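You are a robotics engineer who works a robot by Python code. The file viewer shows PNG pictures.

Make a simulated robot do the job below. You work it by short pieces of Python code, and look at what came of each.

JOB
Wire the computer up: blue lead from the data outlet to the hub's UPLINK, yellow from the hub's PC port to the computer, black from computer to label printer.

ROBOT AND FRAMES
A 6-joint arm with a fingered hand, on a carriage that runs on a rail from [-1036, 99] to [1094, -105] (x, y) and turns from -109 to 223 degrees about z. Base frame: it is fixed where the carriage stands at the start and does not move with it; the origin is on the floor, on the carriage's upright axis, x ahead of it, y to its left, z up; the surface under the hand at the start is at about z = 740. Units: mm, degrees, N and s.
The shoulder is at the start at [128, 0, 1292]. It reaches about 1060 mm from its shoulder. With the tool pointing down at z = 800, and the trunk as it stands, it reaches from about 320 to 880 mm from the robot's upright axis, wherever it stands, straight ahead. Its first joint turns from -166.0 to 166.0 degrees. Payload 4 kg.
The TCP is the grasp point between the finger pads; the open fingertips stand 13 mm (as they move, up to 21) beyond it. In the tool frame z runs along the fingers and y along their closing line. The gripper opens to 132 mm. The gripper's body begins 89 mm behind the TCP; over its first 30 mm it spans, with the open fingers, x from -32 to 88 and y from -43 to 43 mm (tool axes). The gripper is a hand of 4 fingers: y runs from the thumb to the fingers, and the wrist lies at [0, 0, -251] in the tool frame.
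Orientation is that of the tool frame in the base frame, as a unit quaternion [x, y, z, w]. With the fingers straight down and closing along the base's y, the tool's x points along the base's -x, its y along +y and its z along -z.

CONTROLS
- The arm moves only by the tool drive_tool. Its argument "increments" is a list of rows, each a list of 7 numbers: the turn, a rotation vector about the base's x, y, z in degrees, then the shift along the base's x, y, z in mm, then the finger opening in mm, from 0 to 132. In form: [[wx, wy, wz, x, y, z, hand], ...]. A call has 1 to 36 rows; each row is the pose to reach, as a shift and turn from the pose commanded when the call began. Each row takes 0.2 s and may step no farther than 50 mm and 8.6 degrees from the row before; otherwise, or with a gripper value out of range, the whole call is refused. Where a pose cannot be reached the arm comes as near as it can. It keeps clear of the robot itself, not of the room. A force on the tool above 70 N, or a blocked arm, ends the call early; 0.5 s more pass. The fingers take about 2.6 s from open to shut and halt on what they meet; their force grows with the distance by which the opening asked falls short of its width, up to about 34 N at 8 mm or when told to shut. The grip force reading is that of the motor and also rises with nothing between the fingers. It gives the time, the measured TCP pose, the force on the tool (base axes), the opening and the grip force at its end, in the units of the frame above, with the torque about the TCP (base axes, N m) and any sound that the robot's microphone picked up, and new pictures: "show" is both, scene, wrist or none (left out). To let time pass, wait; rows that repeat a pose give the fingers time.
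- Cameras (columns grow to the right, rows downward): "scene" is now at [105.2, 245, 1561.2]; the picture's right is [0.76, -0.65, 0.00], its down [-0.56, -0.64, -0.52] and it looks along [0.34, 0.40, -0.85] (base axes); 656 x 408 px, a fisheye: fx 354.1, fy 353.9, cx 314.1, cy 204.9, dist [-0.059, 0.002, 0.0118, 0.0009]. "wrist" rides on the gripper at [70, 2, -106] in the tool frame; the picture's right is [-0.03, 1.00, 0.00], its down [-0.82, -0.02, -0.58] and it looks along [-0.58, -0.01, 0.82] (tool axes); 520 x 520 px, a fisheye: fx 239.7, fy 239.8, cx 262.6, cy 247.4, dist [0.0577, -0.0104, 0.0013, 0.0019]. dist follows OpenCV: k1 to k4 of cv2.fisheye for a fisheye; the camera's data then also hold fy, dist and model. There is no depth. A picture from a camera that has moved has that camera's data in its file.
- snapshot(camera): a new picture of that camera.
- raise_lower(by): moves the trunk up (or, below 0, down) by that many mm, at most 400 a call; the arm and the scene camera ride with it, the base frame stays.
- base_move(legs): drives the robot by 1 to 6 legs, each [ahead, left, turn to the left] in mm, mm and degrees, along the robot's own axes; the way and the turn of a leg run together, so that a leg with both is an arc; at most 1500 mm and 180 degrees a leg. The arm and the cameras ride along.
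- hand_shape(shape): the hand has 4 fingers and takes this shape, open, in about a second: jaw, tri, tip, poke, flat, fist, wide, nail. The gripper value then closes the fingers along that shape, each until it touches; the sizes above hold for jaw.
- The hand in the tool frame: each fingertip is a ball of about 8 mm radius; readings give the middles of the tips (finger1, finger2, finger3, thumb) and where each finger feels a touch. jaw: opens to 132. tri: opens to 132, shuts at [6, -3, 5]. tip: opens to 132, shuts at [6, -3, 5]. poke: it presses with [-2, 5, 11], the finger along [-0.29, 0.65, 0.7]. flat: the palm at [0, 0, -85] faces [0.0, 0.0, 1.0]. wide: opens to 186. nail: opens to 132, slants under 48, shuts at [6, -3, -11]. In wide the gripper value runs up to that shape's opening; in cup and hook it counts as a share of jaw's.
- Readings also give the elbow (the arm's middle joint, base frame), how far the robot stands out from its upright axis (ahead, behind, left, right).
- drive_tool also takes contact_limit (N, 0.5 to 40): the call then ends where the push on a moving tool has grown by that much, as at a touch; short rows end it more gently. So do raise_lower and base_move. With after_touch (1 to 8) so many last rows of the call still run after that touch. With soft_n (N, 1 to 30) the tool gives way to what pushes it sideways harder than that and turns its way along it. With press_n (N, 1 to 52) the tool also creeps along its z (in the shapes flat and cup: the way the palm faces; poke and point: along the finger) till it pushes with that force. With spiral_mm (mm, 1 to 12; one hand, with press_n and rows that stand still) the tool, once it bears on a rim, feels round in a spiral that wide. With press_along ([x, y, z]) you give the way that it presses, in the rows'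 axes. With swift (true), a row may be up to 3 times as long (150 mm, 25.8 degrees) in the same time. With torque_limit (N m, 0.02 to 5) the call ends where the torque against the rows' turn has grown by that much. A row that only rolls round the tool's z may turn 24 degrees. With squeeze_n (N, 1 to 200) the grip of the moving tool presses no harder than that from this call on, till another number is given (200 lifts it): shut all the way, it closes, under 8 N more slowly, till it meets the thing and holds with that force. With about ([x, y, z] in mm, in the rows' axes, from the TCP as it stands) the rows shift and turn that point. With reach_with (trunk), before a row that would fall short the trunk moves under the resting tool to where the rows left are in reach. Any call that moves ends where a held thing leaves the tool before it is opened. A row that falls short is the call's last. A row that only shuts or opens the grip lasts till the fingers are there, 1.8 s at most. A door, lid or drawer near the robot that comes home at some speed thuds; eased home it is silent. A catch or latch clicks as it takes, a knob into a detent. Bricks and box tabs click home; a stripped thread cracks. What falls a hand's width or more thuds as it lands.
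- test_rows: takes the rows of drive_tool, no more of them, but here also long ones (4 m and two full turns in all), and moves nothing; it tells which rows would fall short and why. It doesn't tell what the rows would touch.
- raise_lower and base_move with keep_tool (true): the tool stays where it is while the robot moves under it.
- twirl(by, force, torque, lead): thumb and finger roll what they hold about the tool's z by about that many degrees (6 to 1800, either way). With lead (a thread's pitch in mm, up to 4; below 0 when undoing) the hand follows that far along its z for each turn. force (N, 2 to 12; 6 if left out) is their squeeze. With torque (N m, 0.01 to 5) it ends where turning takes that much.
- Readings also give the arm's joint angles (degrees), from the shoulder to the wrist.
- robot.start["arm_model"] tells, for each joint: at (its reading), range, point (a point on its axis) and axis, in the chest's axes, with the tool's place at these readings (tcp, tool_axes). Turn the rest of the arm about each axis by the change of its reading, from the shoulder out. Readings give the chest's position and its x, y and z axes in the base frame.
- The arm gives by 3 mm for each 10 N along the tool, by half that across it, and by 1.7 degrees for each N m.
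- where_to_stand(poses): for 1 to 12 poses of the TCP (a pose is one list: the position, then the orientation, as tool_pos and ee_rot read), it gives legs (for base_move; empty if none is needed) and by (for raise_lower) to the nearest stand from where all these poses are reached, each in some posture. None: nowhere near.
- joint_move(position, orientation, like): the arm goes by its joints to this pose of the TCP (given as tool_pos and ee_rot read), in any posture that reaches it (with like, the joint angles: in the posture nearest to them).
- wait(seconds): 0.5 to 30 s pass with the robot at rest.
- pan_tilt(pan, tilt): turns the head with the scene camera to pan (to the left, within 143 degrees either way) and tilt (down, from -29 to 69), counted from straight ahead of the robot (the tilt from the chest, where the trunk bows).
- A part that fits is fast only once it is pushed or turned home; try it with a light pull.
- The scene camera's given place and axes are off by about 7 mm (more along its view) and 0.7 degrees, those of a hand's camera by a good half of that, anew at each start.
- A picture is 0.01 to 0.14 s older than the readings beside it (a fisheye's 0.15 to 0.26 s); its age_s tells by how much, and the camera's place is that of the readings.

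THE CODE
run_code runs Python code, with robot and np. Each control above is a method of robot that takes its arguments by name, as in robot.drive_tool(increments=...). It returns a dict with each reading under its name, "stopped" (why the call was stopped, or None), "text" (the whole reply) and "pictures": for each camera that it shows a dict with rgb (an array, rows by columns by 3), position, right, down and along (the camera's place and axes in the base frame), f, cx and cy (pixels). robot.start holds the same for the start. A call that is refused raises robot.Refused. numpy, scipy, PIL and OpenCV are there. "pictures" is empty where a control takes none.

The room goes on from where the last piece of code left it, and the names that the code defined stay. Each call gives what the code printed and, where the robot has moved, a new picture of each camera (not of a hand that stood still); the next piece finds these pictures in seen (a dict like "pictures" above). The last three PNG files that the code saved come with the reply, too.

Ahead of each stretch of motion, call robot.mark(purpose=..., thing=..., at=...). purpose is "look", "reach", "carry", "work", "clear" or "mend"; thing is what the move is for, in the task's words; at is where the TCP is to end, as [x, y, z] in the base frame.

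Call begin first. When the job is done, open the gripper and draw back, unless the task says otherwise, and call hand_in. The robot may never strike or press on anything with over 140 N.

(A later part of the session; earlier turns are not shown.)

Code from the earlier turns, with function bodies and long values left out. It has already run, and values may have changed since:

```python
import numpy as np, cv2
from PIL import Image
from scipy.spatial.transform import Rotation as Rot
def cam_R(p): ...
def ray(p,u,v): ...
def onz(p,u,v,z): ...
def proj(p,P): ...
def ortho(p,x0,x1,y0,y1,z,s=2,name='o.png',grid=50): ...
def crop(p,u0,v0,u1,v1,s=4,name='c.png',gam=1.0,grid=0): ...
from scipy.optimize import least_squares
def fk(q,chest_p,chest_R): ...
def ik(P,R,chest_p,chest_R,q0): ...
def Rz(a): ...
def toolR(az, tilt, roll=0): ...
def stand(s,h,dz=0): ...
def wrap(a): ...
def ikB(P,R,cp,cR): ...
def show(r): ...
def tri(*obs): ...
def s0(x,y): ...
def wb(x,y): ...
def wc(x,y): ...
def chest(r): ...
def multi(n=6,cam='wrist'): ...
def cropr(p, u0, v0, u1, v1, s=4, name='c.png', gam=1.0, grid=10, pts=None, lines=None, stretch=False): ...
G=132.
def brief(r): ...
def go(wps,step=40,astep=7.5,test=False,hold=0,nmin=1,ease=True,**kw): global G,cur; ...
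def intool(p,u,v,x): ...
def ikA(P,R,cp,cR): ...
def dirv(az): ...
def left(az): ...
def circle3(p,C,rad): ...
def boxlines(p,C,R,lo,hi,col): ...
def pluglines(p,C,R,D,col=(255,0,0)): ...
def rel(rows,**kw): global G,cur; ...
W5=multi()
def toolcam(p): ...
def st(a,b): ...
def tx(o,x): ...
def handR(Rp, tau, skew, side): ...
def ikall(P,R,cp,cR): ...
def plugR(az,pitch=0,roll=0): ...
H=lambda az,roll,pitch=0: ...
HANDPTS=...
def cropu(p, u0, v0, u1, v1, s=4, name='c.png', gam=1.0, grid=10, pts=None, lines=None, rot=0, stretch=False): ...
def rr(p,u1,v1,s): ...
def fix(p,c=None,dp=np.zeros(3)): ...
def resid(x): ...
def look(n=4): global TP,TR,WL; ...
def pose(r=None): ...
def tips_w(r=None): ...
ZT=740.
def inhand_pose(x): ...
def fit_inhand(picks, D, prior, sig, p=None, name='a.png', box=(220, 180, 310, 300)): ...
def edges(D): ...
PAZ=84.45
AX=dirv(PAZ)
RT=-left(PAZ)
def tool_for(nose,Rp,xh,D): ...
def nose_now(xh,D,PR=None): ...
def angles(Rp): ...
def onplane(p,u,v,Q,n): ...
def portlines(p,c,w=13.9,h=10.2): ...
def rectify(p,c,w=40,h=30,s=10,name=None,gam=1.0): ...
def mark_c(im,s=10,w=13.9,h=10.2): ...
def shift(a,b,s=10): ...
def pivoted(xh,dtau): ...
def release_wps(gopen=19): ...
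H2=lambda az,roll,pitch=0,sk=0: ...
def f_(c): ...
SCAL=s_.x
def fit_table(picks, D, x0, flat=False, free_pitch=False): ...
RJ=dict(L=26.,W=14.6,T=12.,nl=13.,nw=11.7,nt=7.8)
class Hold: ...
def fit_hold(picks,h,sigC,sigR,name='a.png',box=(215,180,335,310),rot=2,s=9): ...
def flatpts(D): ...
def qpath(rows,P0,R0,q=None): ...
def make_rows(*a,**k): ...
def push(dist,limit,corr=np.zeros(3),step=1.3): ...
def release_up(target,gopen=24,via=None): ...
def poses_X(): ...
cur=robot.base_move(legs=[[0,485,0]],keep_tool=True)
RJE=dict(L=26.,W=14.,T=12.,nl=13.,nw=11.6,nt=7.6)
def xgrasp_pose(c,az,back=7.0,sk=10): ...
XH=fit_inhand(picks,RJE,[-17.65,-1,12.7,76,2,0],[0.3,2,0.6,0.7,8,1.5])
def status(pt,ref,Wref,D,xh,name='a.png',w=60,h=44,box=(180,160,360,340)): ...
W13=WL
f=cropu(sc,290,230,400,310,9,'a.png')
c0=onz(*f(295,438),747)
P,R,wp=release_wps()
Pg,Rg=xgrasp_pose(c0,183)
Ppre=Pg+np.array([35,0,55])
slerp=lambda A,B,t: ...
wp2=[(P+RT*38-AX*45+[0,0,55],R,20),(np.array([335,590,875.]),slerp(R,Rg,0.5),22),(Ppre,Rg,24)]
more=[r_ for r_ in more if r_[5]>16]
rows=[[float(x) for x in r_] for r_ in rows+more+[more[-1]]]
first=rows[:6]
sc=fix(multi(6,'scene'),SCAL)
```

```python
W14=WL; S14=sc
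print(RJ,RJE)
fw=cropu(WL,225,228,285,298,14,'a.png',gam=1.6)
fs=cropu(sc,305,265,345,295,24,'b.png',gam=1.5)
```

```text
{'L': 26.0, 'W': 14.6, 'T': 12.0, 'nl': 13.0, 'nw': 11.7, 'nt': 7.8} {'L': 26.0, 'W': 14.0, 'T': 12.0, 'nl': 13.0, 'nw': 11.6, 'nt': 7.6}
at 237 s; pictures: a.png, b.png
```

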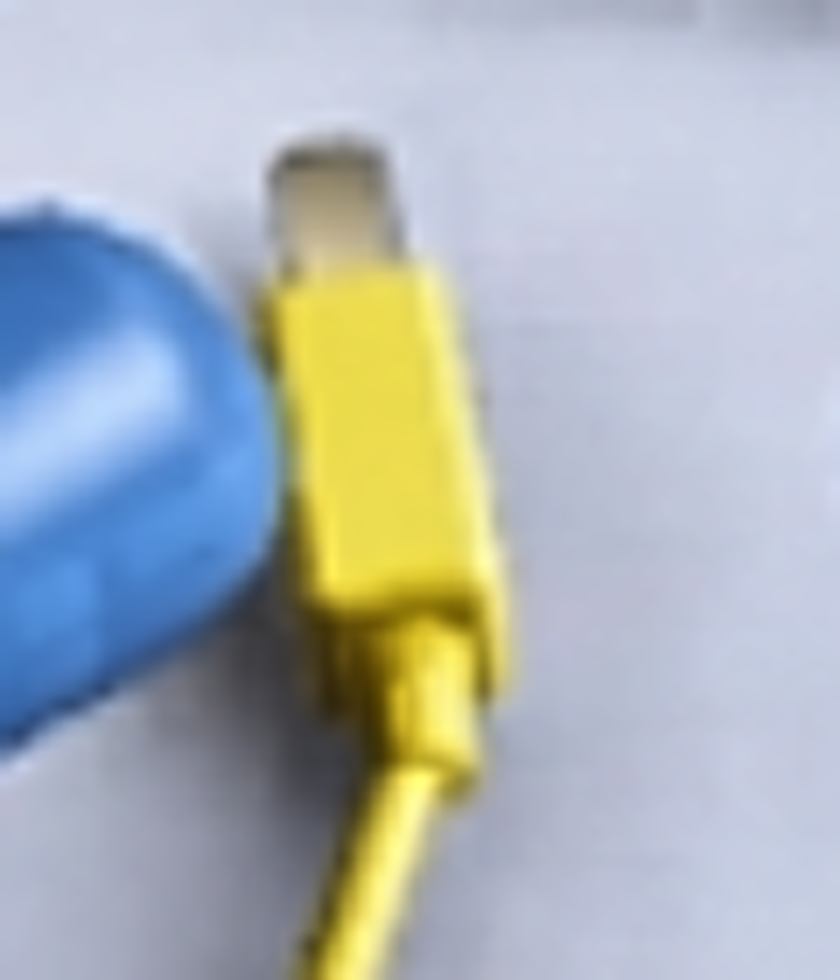

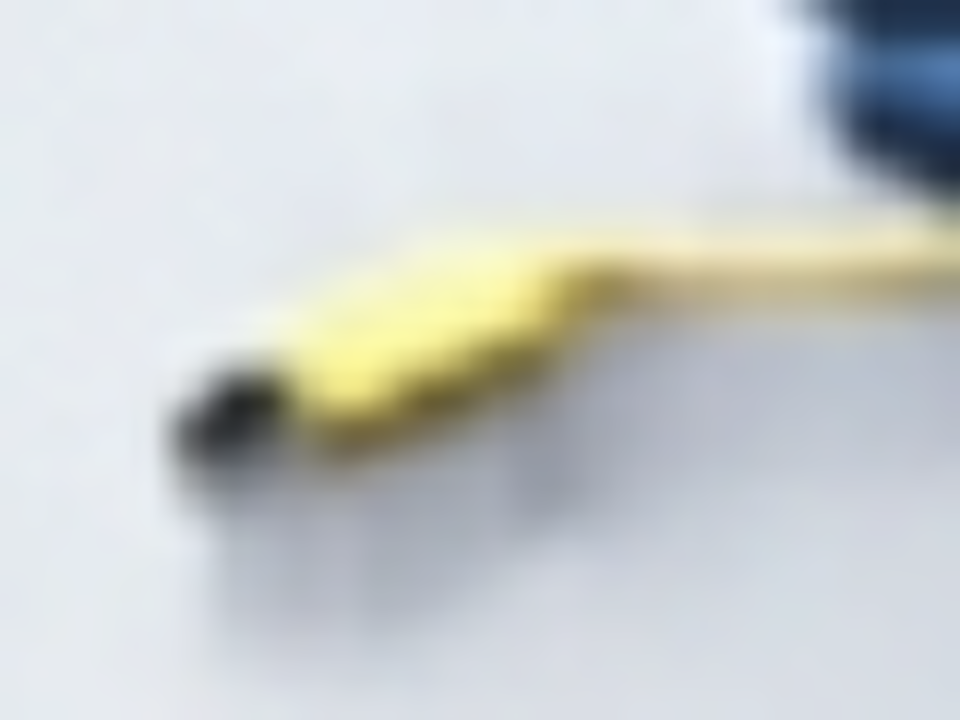

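```python
picks=[((1,-1,1),fw(266,292)),((1,1,1),fw(442,262)),((-1,-1,1),fw(310,610)),((-1,1,1),fw(494,582)),((-1,1,-1),fw(506,692)),((-1,-1,-1),fw(324,712))]
c,az,pt=fit_table(picks,RJ,[250,498,185],flat=False)
cropu(WL,225,228,285,298,14,'a.png',gam=1.6,lines=pluglines(WL,c,plugR(az,0,90),RJ))
c_f,az_f,_=fit_table(picks,RJ,[250,498,185],flat=True)
cropu(WL,225,228,285,298,14,'b.png',gam=1.6,lines=pluglines(WL,c_f,plugR(az_f,0,0),RJ))
print(tri([fw(378,436),fs(420,320)]) if False else '')
print(c,az,c_f,az_f)
```

```text
table fit [249.65 491.2  181.45  -0.08   0.01] [-1.1 -2.7  0.3 -1.9 -0.8 -0.9  1.5 -0.8  0.6  2.5 -0.6  3.2 -0.4  0. ]
table fit [248.29 491.26 181.49  -0.09  -0.01] [-3.2 -1.1  2.7 -0.9 -3.2  0.2  4.  -0.3  2.9 -0.  -3.2  1.4 -0.4 -0.1]

[249.65 491.2  747.22] 181.44635583564403 [248.29 491.26 745.91] 181.49132698208587
at 237 s; pictures: a.png, b.png
```

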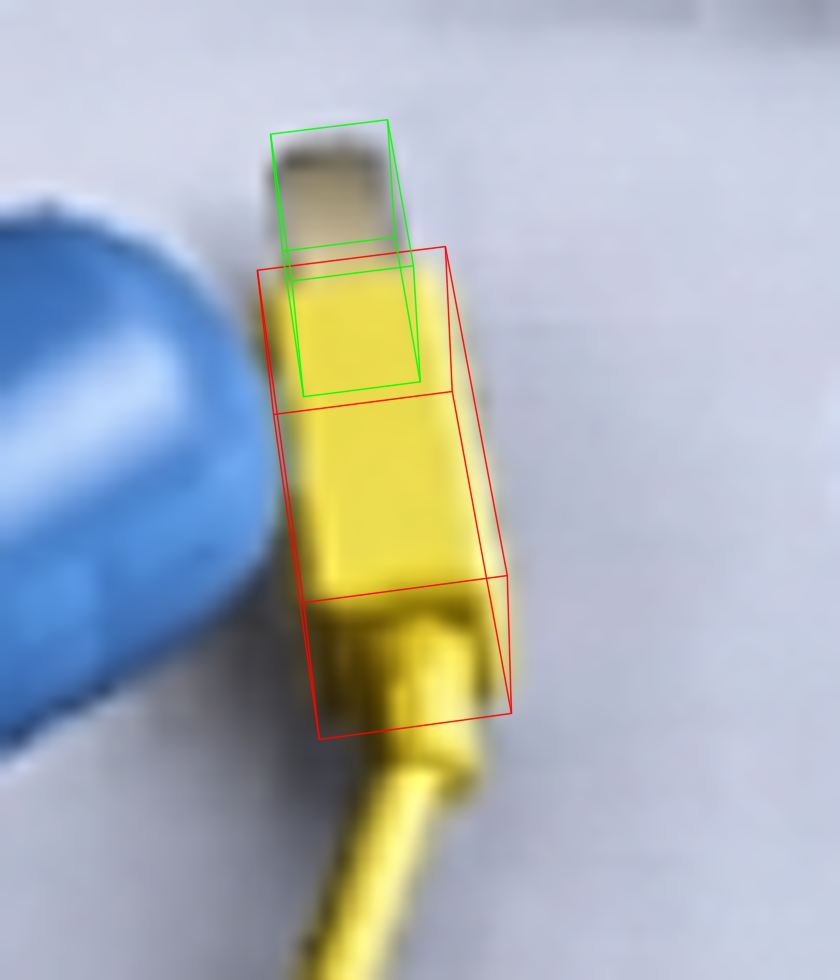

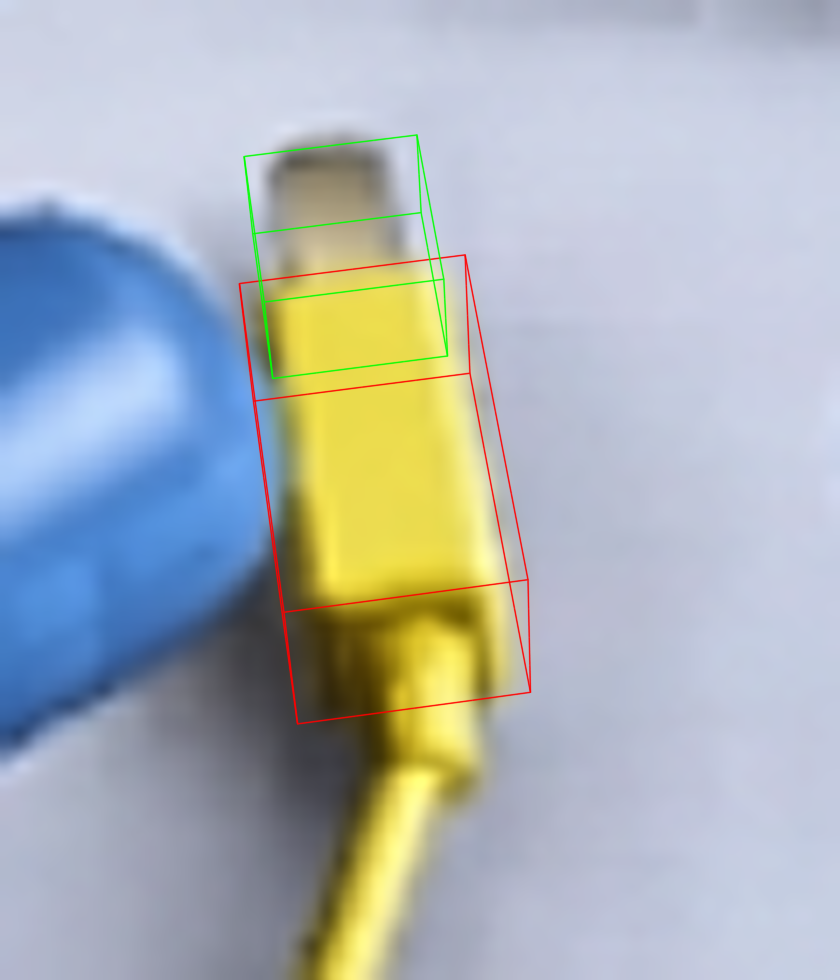

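```python
Pg,Rg=xgrasp_pose(c,az)
print(Pg,(Pg+HANDPTS@Rg.T)[:,2].round(0))
robot.mark(purpose='reach',thing="the yellow lead's second plug",at=[float(x) for x in Pg])
go([(Pg+[6,0,20],Rg,24),(Pg+[0,0,2.5],Rg,24)],step=14,hold=1)
look(6)
fw=cropu(WL,215,195,315,305,9,'a.png',gam=1.3,lines=pluglines(WL,c,plugR(az,0,90),RJ))
print(TP,tips_w())
```

```text
[256.95 491.33 767.63] [745. 755. 767. 745. 755. 767. 812. 823. 835. 812. 823. 835. 739. 739. 790. 790. 875. 883. 875. 883. 785. 785. 872. 872.]
stopped: None | time: 238.8 | tool_pos: [256.3, 492.3, 771.4] | ee_rot: [0.055, 0.786, 0.045, -0.614] | wrist_force: [-0.6, 0.6, 0.0] | wrist_torque: [0.0, -0.03, 0.02] | finger_gap: 23.9 | finger_force: 0.1 | joint angles: [37.5, 86.0, 0.0, 106.9, 57.9, 68.7, -101.4]
  * joints allow a turn about the tool's z of [270.0, -70.0]
  tips [[18.2, 21.1, 4.7], [-17.9, 19.8, 5.0], [-17.8, -20.0, 5.1], [18.0, -20.6, 5.8]]
[255.16 492.28 771.1 ] [[249.32 514.43 787.65]
 [257.54 511.98 752.56]
 [251.66 472.62 752.56]
 [242.29 473.32 787.11]]
at 239 s; pictures: scene, wrist, a.png
```

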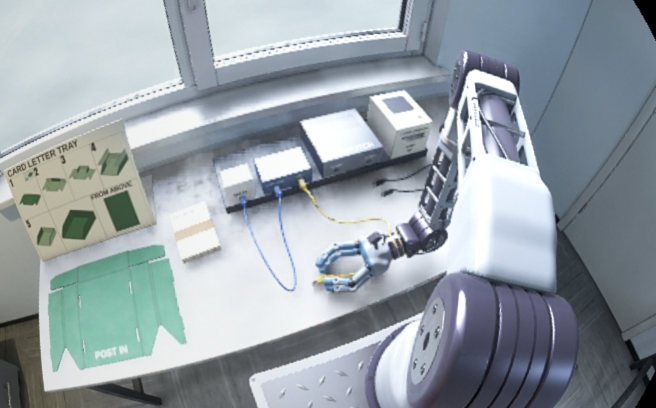

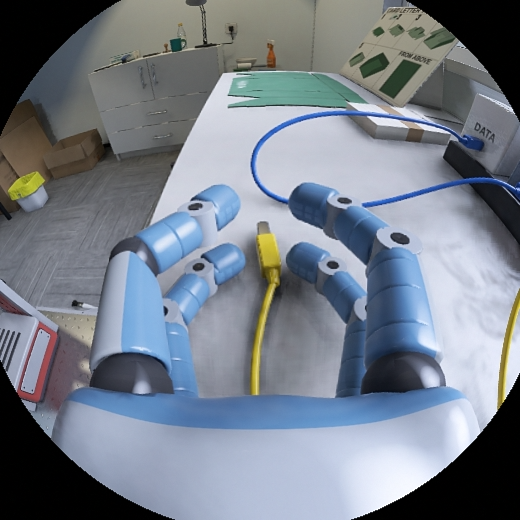

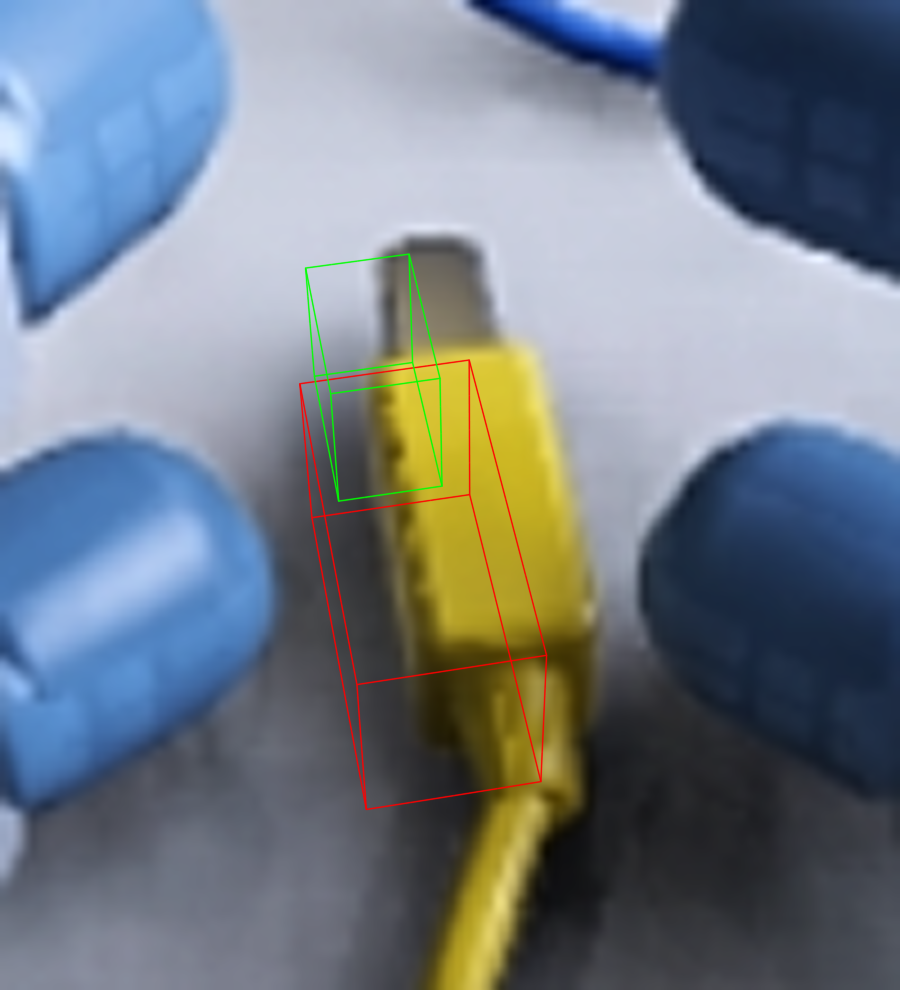

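```python
fw=cropu(WL,240,212,296,300,12,'a.png',gam=0.9)
cropu(W14,225,228,285,298,14,'b.png',gam=1.0);
```

```text
at 239 s; pictures: a.png, b.png
```

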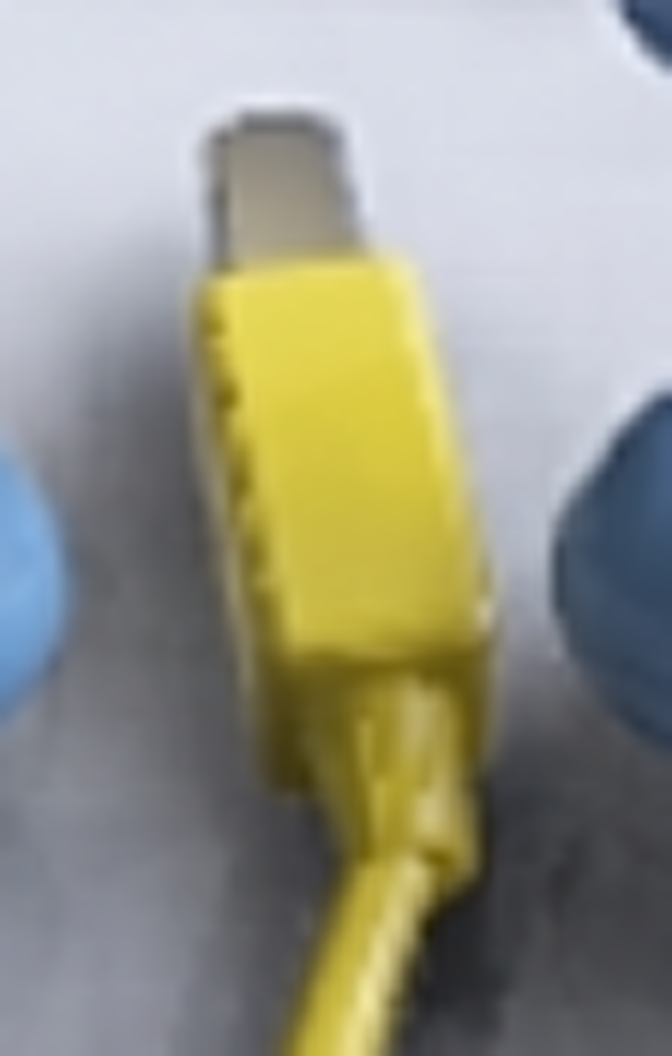

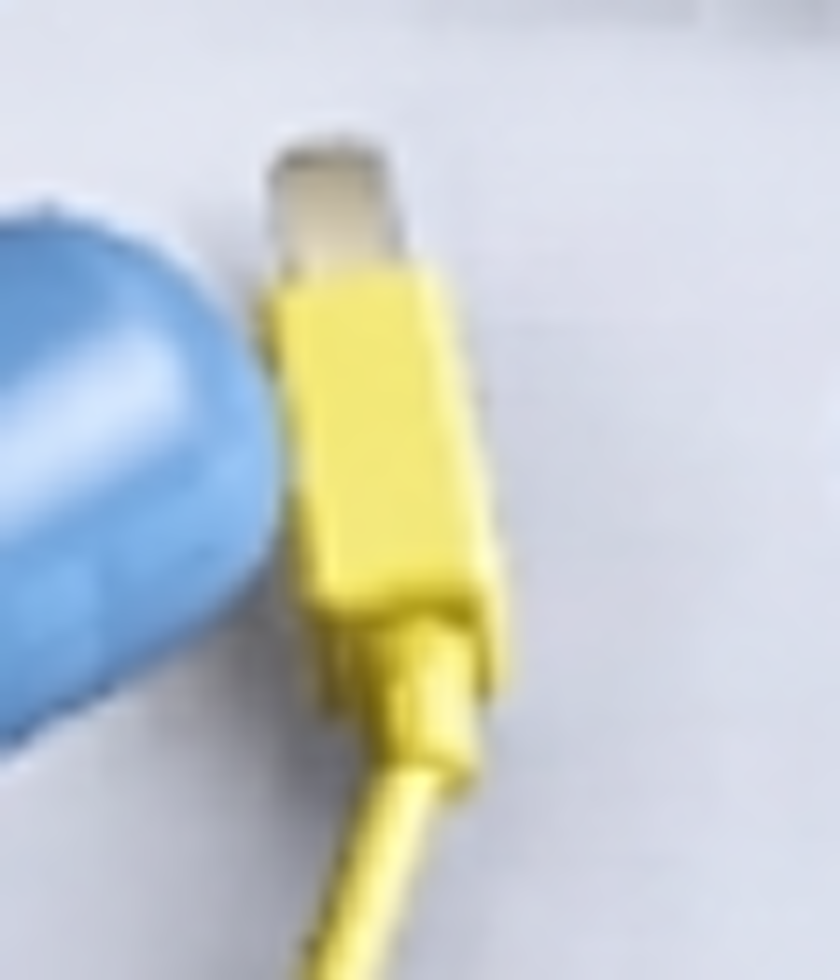

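```python
def fit_roll(picks,D,x0,flat=False,sz=0.4):
    hw,hh=(D['W']/2,D['T']/2) if flat else (D['T']/2,D['W']/2)
    def pts(x,s): return np.array([x[0],x[1],ZT+hh+x[3]])+plugR(x[2],0,x[4])@np.array([s[0]*D['L']/2,-s[1]*hw,s[2]*hh])
    def f(x):
        r=[]
        for s,(p,u,v) in picks: r+=list((proj(p,pts(x,s))-[u,v])/0.6)
        return r+[x[3]/sz,x[4]/15]
    s=least_squares(f,[*x0,0,0]); print('fit',s.x,np.round(s.fun,1))
    return np.array([s.x[0],s.x[1],ZT+hh+s.x[3]]),s.x[2],s.x[4]
RJs=dict(RJ,L=25.2,W=13.6,T=11.2)
picks=[((1,-1,1),fw(216,275)),((1,1,1),fw(412,255)),((-1,-1,1),fw(280,660)),((-1,1,1),fw(492,632)),((-1,1,-1),fw(488,765)),((-1,-1,-1),fw(268,795))]
c2,az2,ro2=fit_roll(picks,RJs,[250,495,182],sz=1.0)
cropu(WL,240,212,296,300,12,'a.png',gam=0.9,lines=pluglines(WL,c2,plugR(az2,0,90+ro2),RJE))
c3,az3,_=fit_table(picks,RJs,[250,495,182])
Pg2,Rg2=xgrasp_pose(c3,az3); print(Pg2,TP,Pg2-TP)
print(np.degrees(Rot.from_matrix(Rg2@TR.T).as_rotvec()))
```

```text
fit [246.1  496.41 178.83  -1.18   0.29] [-0.8 -0.2  0.5 -0.3 -1.3 -1.6  1.1 -1.3 -0.2  2.   0.8  1.3 -1.2  0. ]
table fit [246.93 496.28 178.73  -0.07   0.05] [-1.  -0.6  0.6 -0.8 -1.6 -1.4  1.2 -1.3  0.   2.2  0.7  1.6 -0.4  0.3]
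[254.23 496.07 767.63] [255.16 492.28 771.1 ] [-0.94  3.79 -3.48]
[-0.09  0.08 -2.96]
at 239 s; pictures: a.png
```

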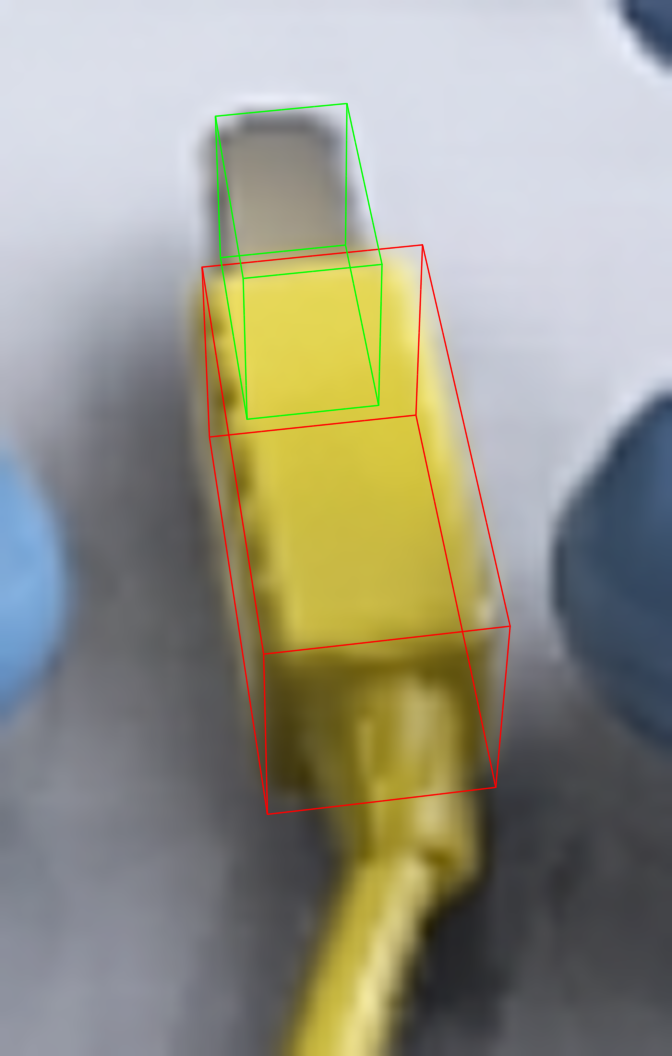

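```python
d=Pg2-TP+np.array([0.3,-0.5,0.2]); w=np.degrees(Rot.from_matrix(Rg2@TR.T).as_rotvec())*np.array([0,0,1])
robot.mark(purpose='reach',thing="the yellow lead's second plug",at=[float(x) for x in Pg2])
rel([[*(w*.6),*(d*.6),24],[*w,*d,22],[*w,*d,18],[*w,*d,2.5],[*w,*d,2.5]])
look(6)
print(TP,tips_w())
fw=cropu(WL,230,205,300,295,11,'a.png',gam=0.9)
```

```text
stopped: None | time: 245.2 | tool_pos: [254.7, 496.8, 768.0] | ee_rot: [0.078, 0.784, 0.062, -0.612] | wrist_force: [-1.1, -1.2, 0.1] | wrist_torque: [-0.03, 0.0, -0.02] | finger_gap: 14.2 | finger_force: 33.8 | joint angles: [38.2, 86.5, 0.0, 107.8, 61.0, 68.5, -103.0]
  * mean force [-0.01, -0.1, -0.1]
  * touch [None, [-19.1, 6.0, 1.8], [-17.8, -6.9, 3.0], None]
  * joints allow a turn about the tool's z of [270.0, -70.0]
  tips [[18.6, 4.3, -0.9], [-17.8, 10.1, 1.8], [-18.2, -10.6, 2.8], [18.6, -6.1, 1.1]]
[256.27 496.38 770.11] [[253.56 501.28 788.38]
 [260.78 505.79 752.42]
 [255.81 485.68 751.76]
 [249.59 491.47 787.88]]
at 246 s; pictures: scene, wrist, a.png
```

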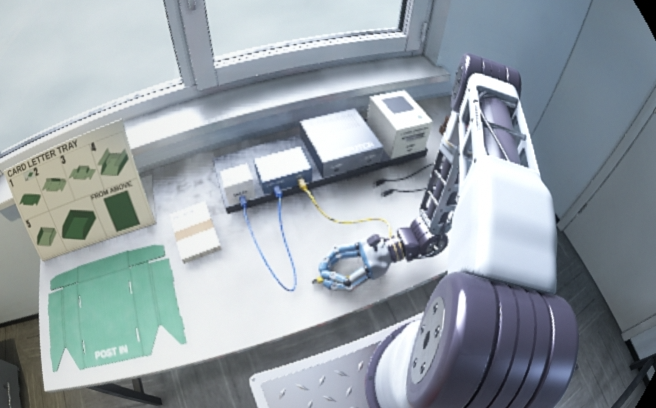

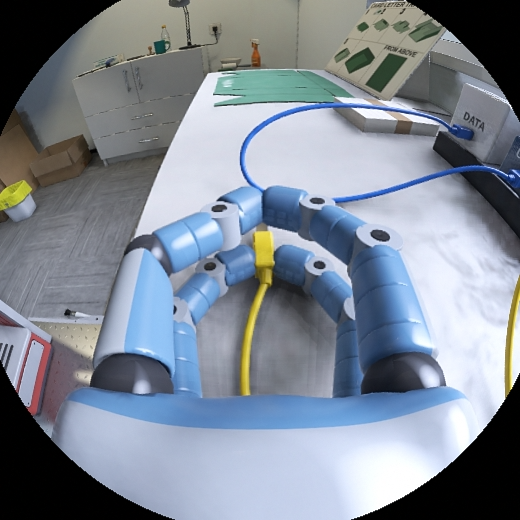

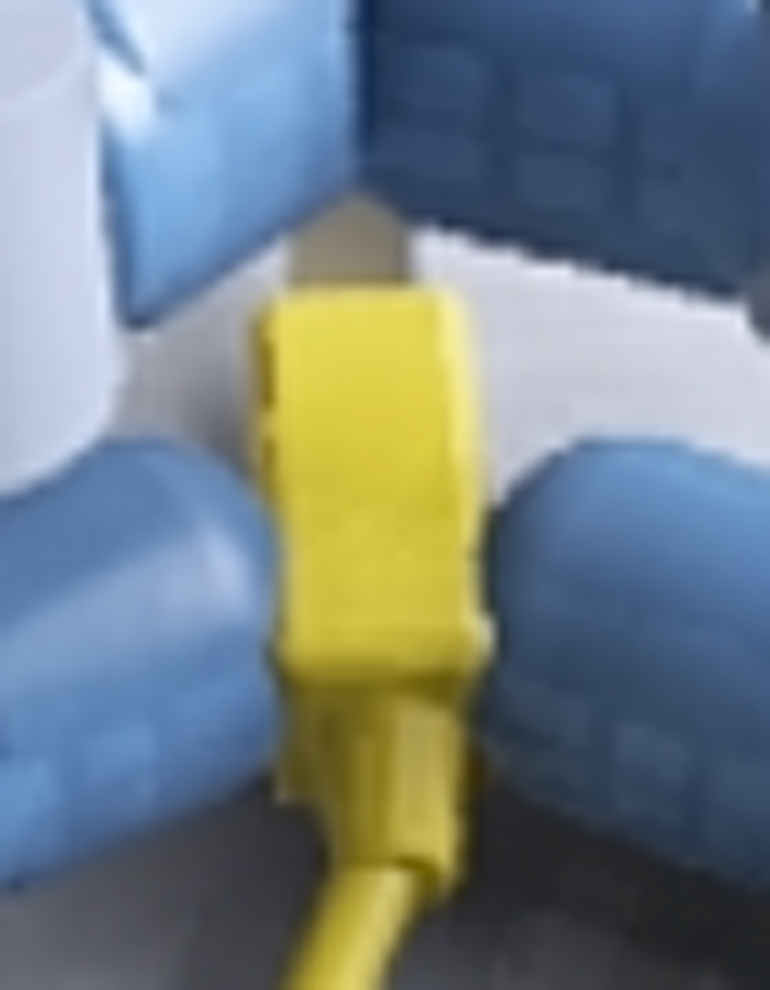

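```python
E=edges(RJE)
picks=[(E['left'],fw(259,320)),(E['left'],fw(278,650)),(E['right'],fw(472,320)),(E['right'],fw(490,640)),(E['front'],fw(300,288)),(E['front'],fw(440,287)),(E['rear'],fw(320,678)),(E['rear'],fw(450,674)),(E['nleft'],fw(290,262)),(E['nright'],fw(412,262)),(E['rearbot'],fw(295,803))]
XH2=fit_inhand(picks,RJE,[-17.6,-0.8,11.5,76,2,0],[0.8,1.5,3,3,5,1.5],box=(230,205,300,295))
lanp=np.array([416.5,744.8,789.5])
P,R=pose()
P2,R2=tool_for(lanp-AX*60+[0,0,18],plugR(PAZ,-4,180),XH2,RJE)
wpc=[(P+[0,0,25],R,G),(P+[25,15,75],slerp(R,R2,0.12),G),(np.array([375,580,880.]),slerp(R,R2,0.55),G),(P2+[0,-15,20],slerp(R,R2,0.95),G),(P2,R2,G)]
rows=make_rows(wpc,G,step=30,astep=7)
print(len(rows),robot.test_rows(increments=rows)['text']); print(qpath(rows,P,R)[::3])
for r_ in rows:
    R_=Rot.from_rotvec(r_[:3],degrees=True).as_matrix()@R; pts=P+r_[3:6]+HANDPTS@R_.T; print(np.round(pts[:,2].min(),1),end=' ')
sc=fix(multi(4,'scene'),SCAL); ortho(sc,200,700,380,800,745,2,'o.png');
```

```text
fit [-19.15  -0.51  12.63  70.55   2.91   1.64] sd [0.53 0.16 0.76 0.82 0.41 1.29] res [ 1.3  2.4  1.3 -2.6 -0.5  0.6  0.   0.5  0.1 -2.5 -0.5 -1.9  0.2  0.4 -1.8  0.2  1.1]
21 every row is in reach
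fingertips at the last pose, as now bent (base frame): [[448.0, 654.0, 804.0], [413.0, 648.0, 798.0], [412.0, 651.0, 819.0], [448.0, 657.0, 813.0]]
[[  38.01   84.3   110.03   61.11   68.63 -103.      0.  ]
 [  42.19   79.84  112.74   61.97   76.9   -89.98    0.  ]
 [  45.65   81.67  110.12   66.73   84.45  -75.77    0.  ]
 [  48.03   82.11  109.99   74.27   89.53  -61.9     0.  ]
 [  48.94   82.62  111.16   84.26   92.2   -48.83    0.  ]
 [  47.97   84.33  112.29   96.41   93.19  -36.62    0.  ]
 [  45.42   84.36  114.2   109.98   92.58  -23.26    0.  ]]
756.2 779.0 797.4 808.2 807.3 806.9 803.0 799.0 796.8 796.5 798.0 800.1 794.7 791.3 789.7 789.9 789.1 785.8 783.2 773.8 765.6
at 250 s; pictures: scene, wrist, a.png, o.png
```

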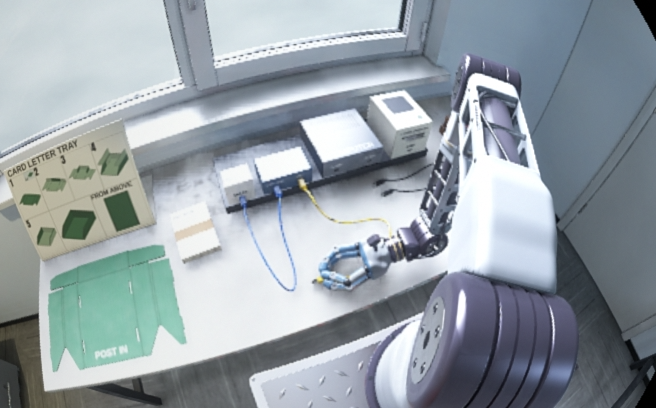

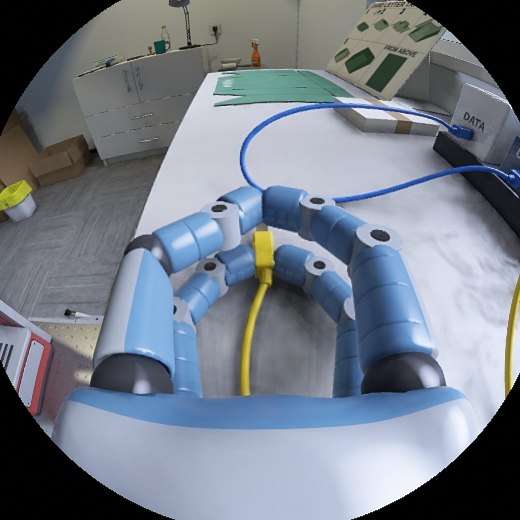

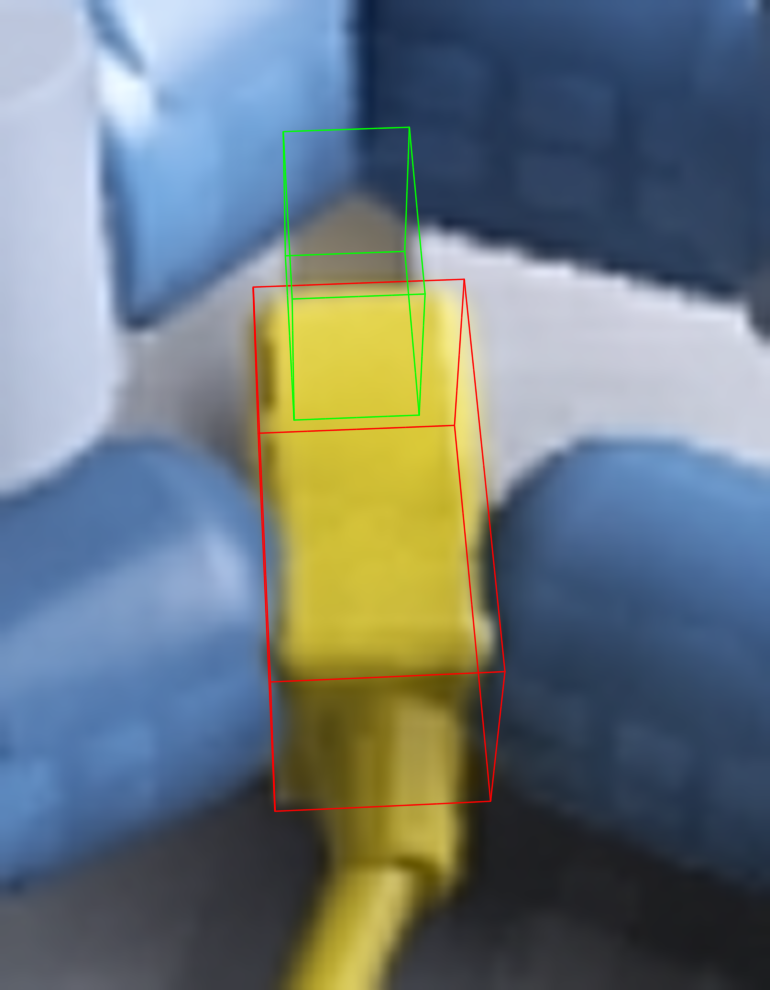

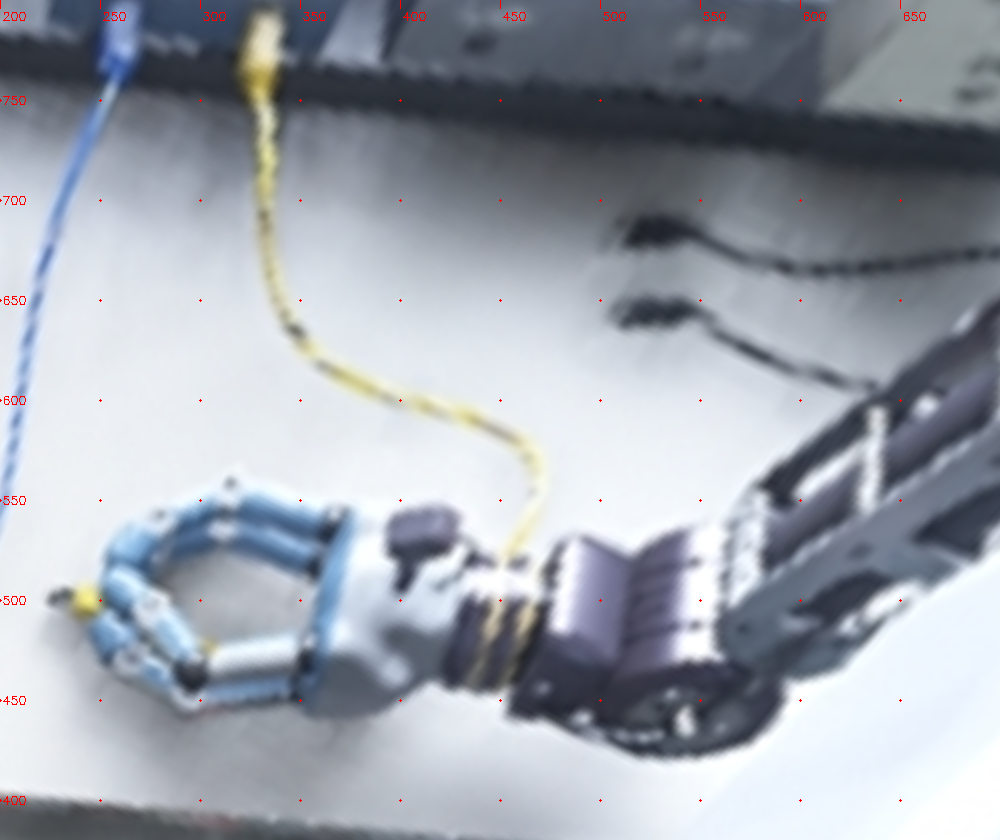

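```python
a=cv2.resize(W13['rgb'][205:295,240:290],None,fx=10,fy=10,interpolation=cv2.INTER_CUBIC)
b=cv2.resize(WL['rgb'][205:295,240:290],None,fx=10,fy=10,interpolation=cv2.INTER_CUBIC)
im=np.hstack([a,b]).copy()
for y in range(0,900,100): cv2.line(im,(490,y),(510,y),(255,0,0),1)
Image.fromarray(im).save('a.png')
```

```text
at 250 s; pictures: a.png
```

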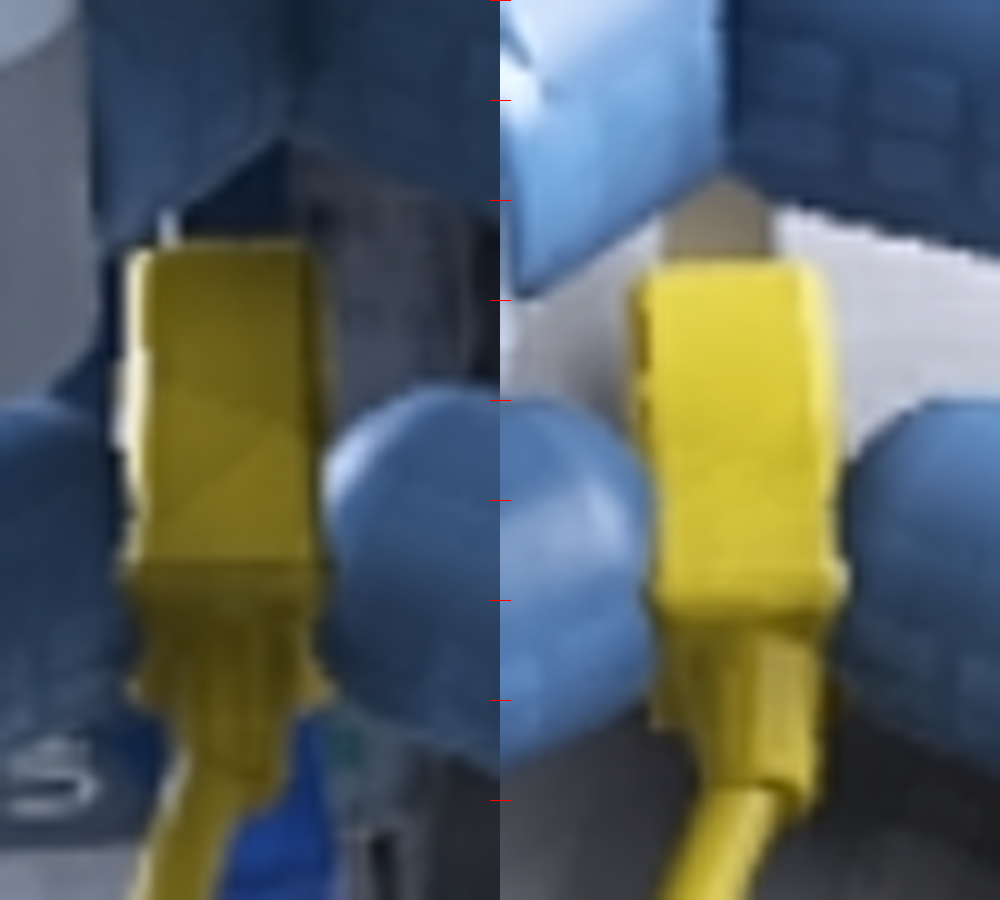

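```python
XH2=np.array([-18.0,-0.5,11.4,75.4,2.6,0.5])
P,R=pose()
P2,R2=tool_for(lanp-AX*55+[0,0,18],plugR(PAZ,-4,180),XH2,RJE)
wpc=[(P+[0,0,25],R,G),(P+[25,5,85],slerp(R,R2,0.12),G),(np.array([385,550,895.]),slerp(R,R2,0.55),G),(P2+[0,-20,25],slerp(R,R2,0.95),G),(P2,R2,G)]
t=go(wpc,step=28,astep=6.5,test=True)
robot.mark(purpose='carry',thing="yellow lead's second plug to the computer's LAN port",at=[float(x) for x in P2+AX*68-[0,0,18]])
if 'every row' in t['text']: go(wpc,step=28,astep=6.5,hold=2)
print(cur.get('mean force'))
look(6)
Image.fromarray(np.rot90(WL['rgb'],3)).resize((1040,1040),Image.BICUBIC).save('b.png')
sc=fix(multi(4,'scene'),SCAL); ortho(sc,200,700,380,800,745,2,'o.png')
fw=cropu(WL,230,205,300,295,11,'a.png',gam=0.8)
```

```text
24 every row is in reach
fingertips at the last pose, as now bent (base frame): [[447.0, 657.0, 803.0], [411.0, 653.0, 798.0], [411.0, 657.0, 818.0], [446.0, 660.0, 813.0]]
stopped: None | time: 258.0 | tool_pos: [428.6, 655.2, 807.6] | ee_rot: [0.744, 0.053, -0.06, -0.664] | wrist_force: [0.2, -0.2, -0.5] | wrist_torque: [0.03, -0.02, -0.03] | finger_gap: 14.2 | finger_force: 34.1 | joint angles: [39.5, 87.1, 0.0, 114.4, 125.0, 96.0, -16.3]
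  * mean force [0.09, 0.35, -0.77]
  * touch [None, [-18.5, 6.3, 2.4], [-17.6, -6.5, 3.3], None]
  * joints allow a turn about the tool's z of [180.0, -150.0]
  tips [[18.6, 4.3, -0.9], [-17.8, 10.1, 1.8], [-18.2, -10.6, 2.8], [18.6, -6.1, 1.1]]
[0.09, 0.35, -0.77]
at 260 s; pictures: scene, wrist, b.png, o.png, a.png
```

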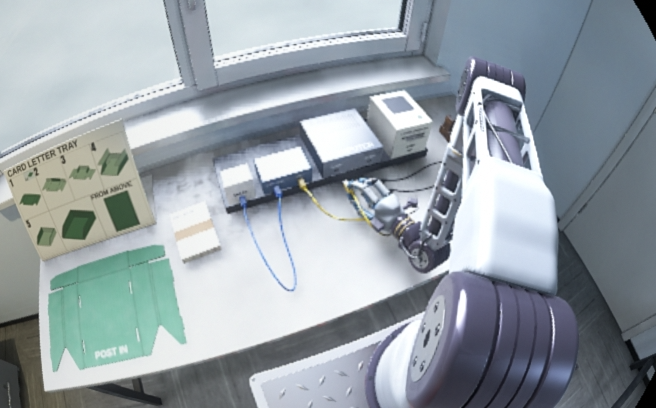

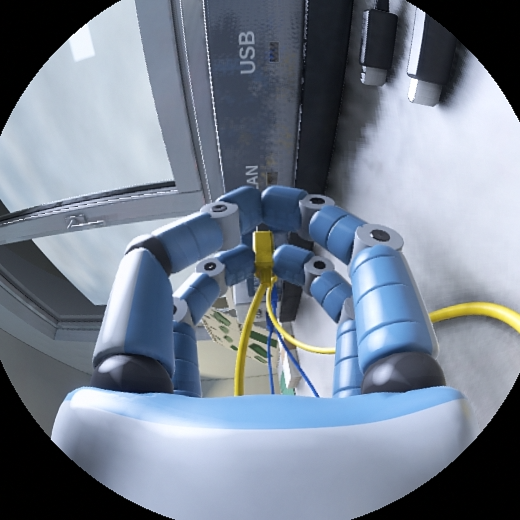

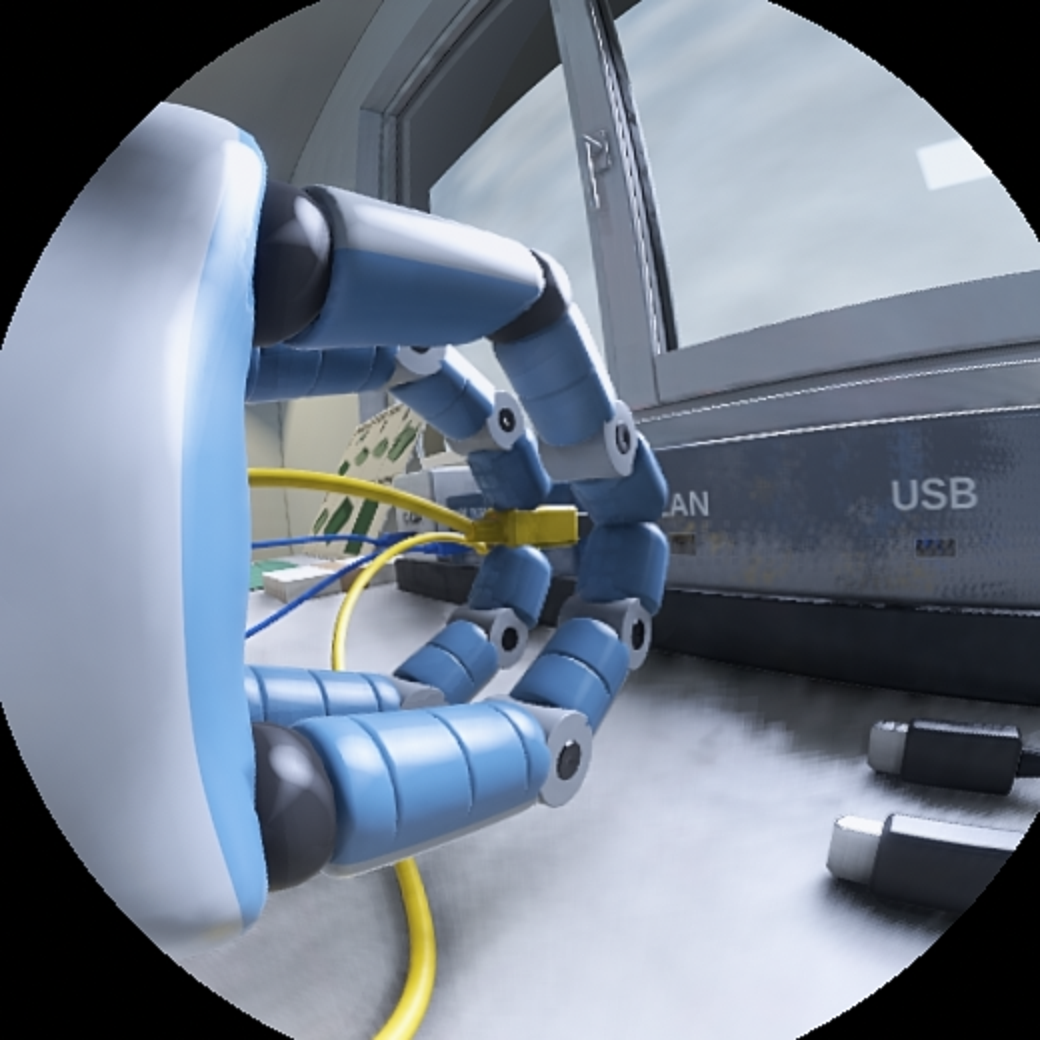

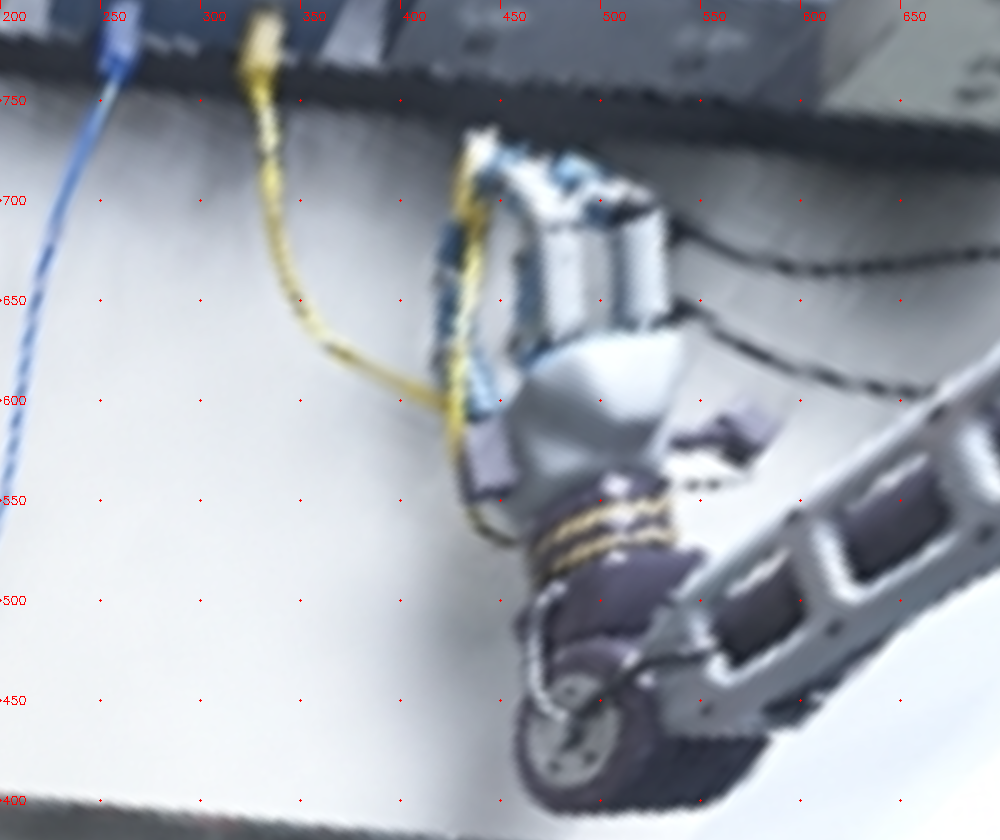

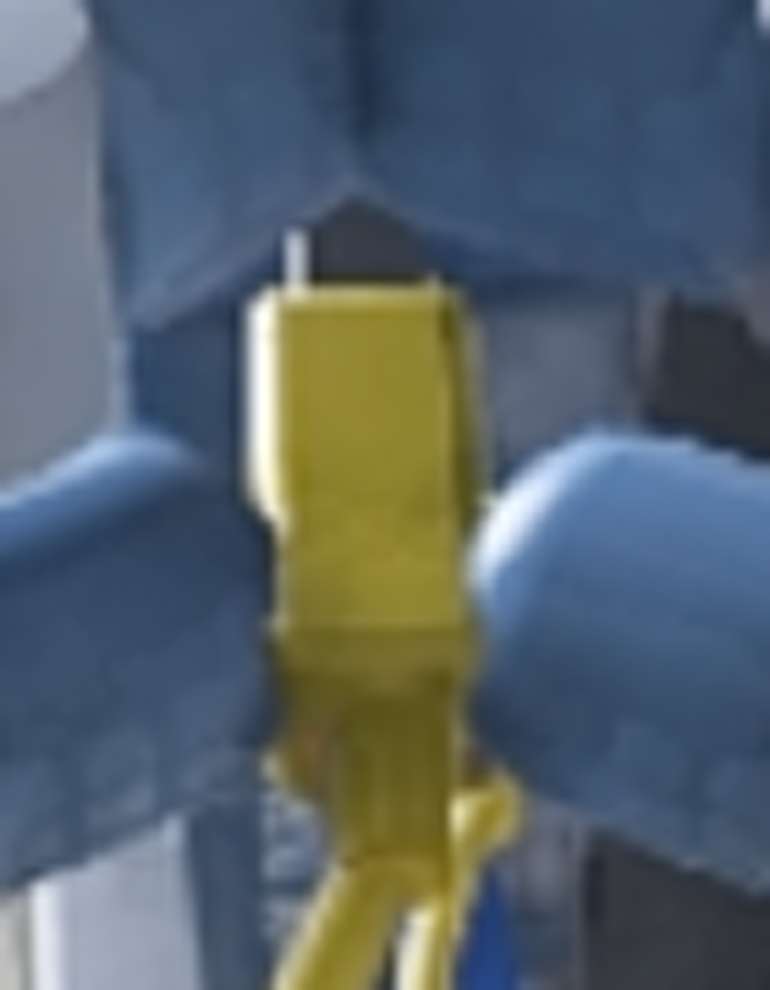

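```python
W15=WL; T15=(TP.copy(),TR.copy())
f13=cropu(W13,230,205,300,295,11,'b.png',gam=0.6)
T=fix(toolcam(W5)); C,Ri=inhand_pose(XH); T['rgb']=W13['rgb']
cropu(T,230,205,300,295,11,'c.png',gam=0.6,lines=pluglines(T,C,Ri,RJE))
T['rgb']=WL['rgb']; C,Ri=inhand_pose(XH2)
cropu(T,230,205,300,295,11,'a.png',gam=0.8,lines=pluglines(T,C,Ri,RJE));
```

```text
at 260 s; pictures: b.png, c.png, a.png
```

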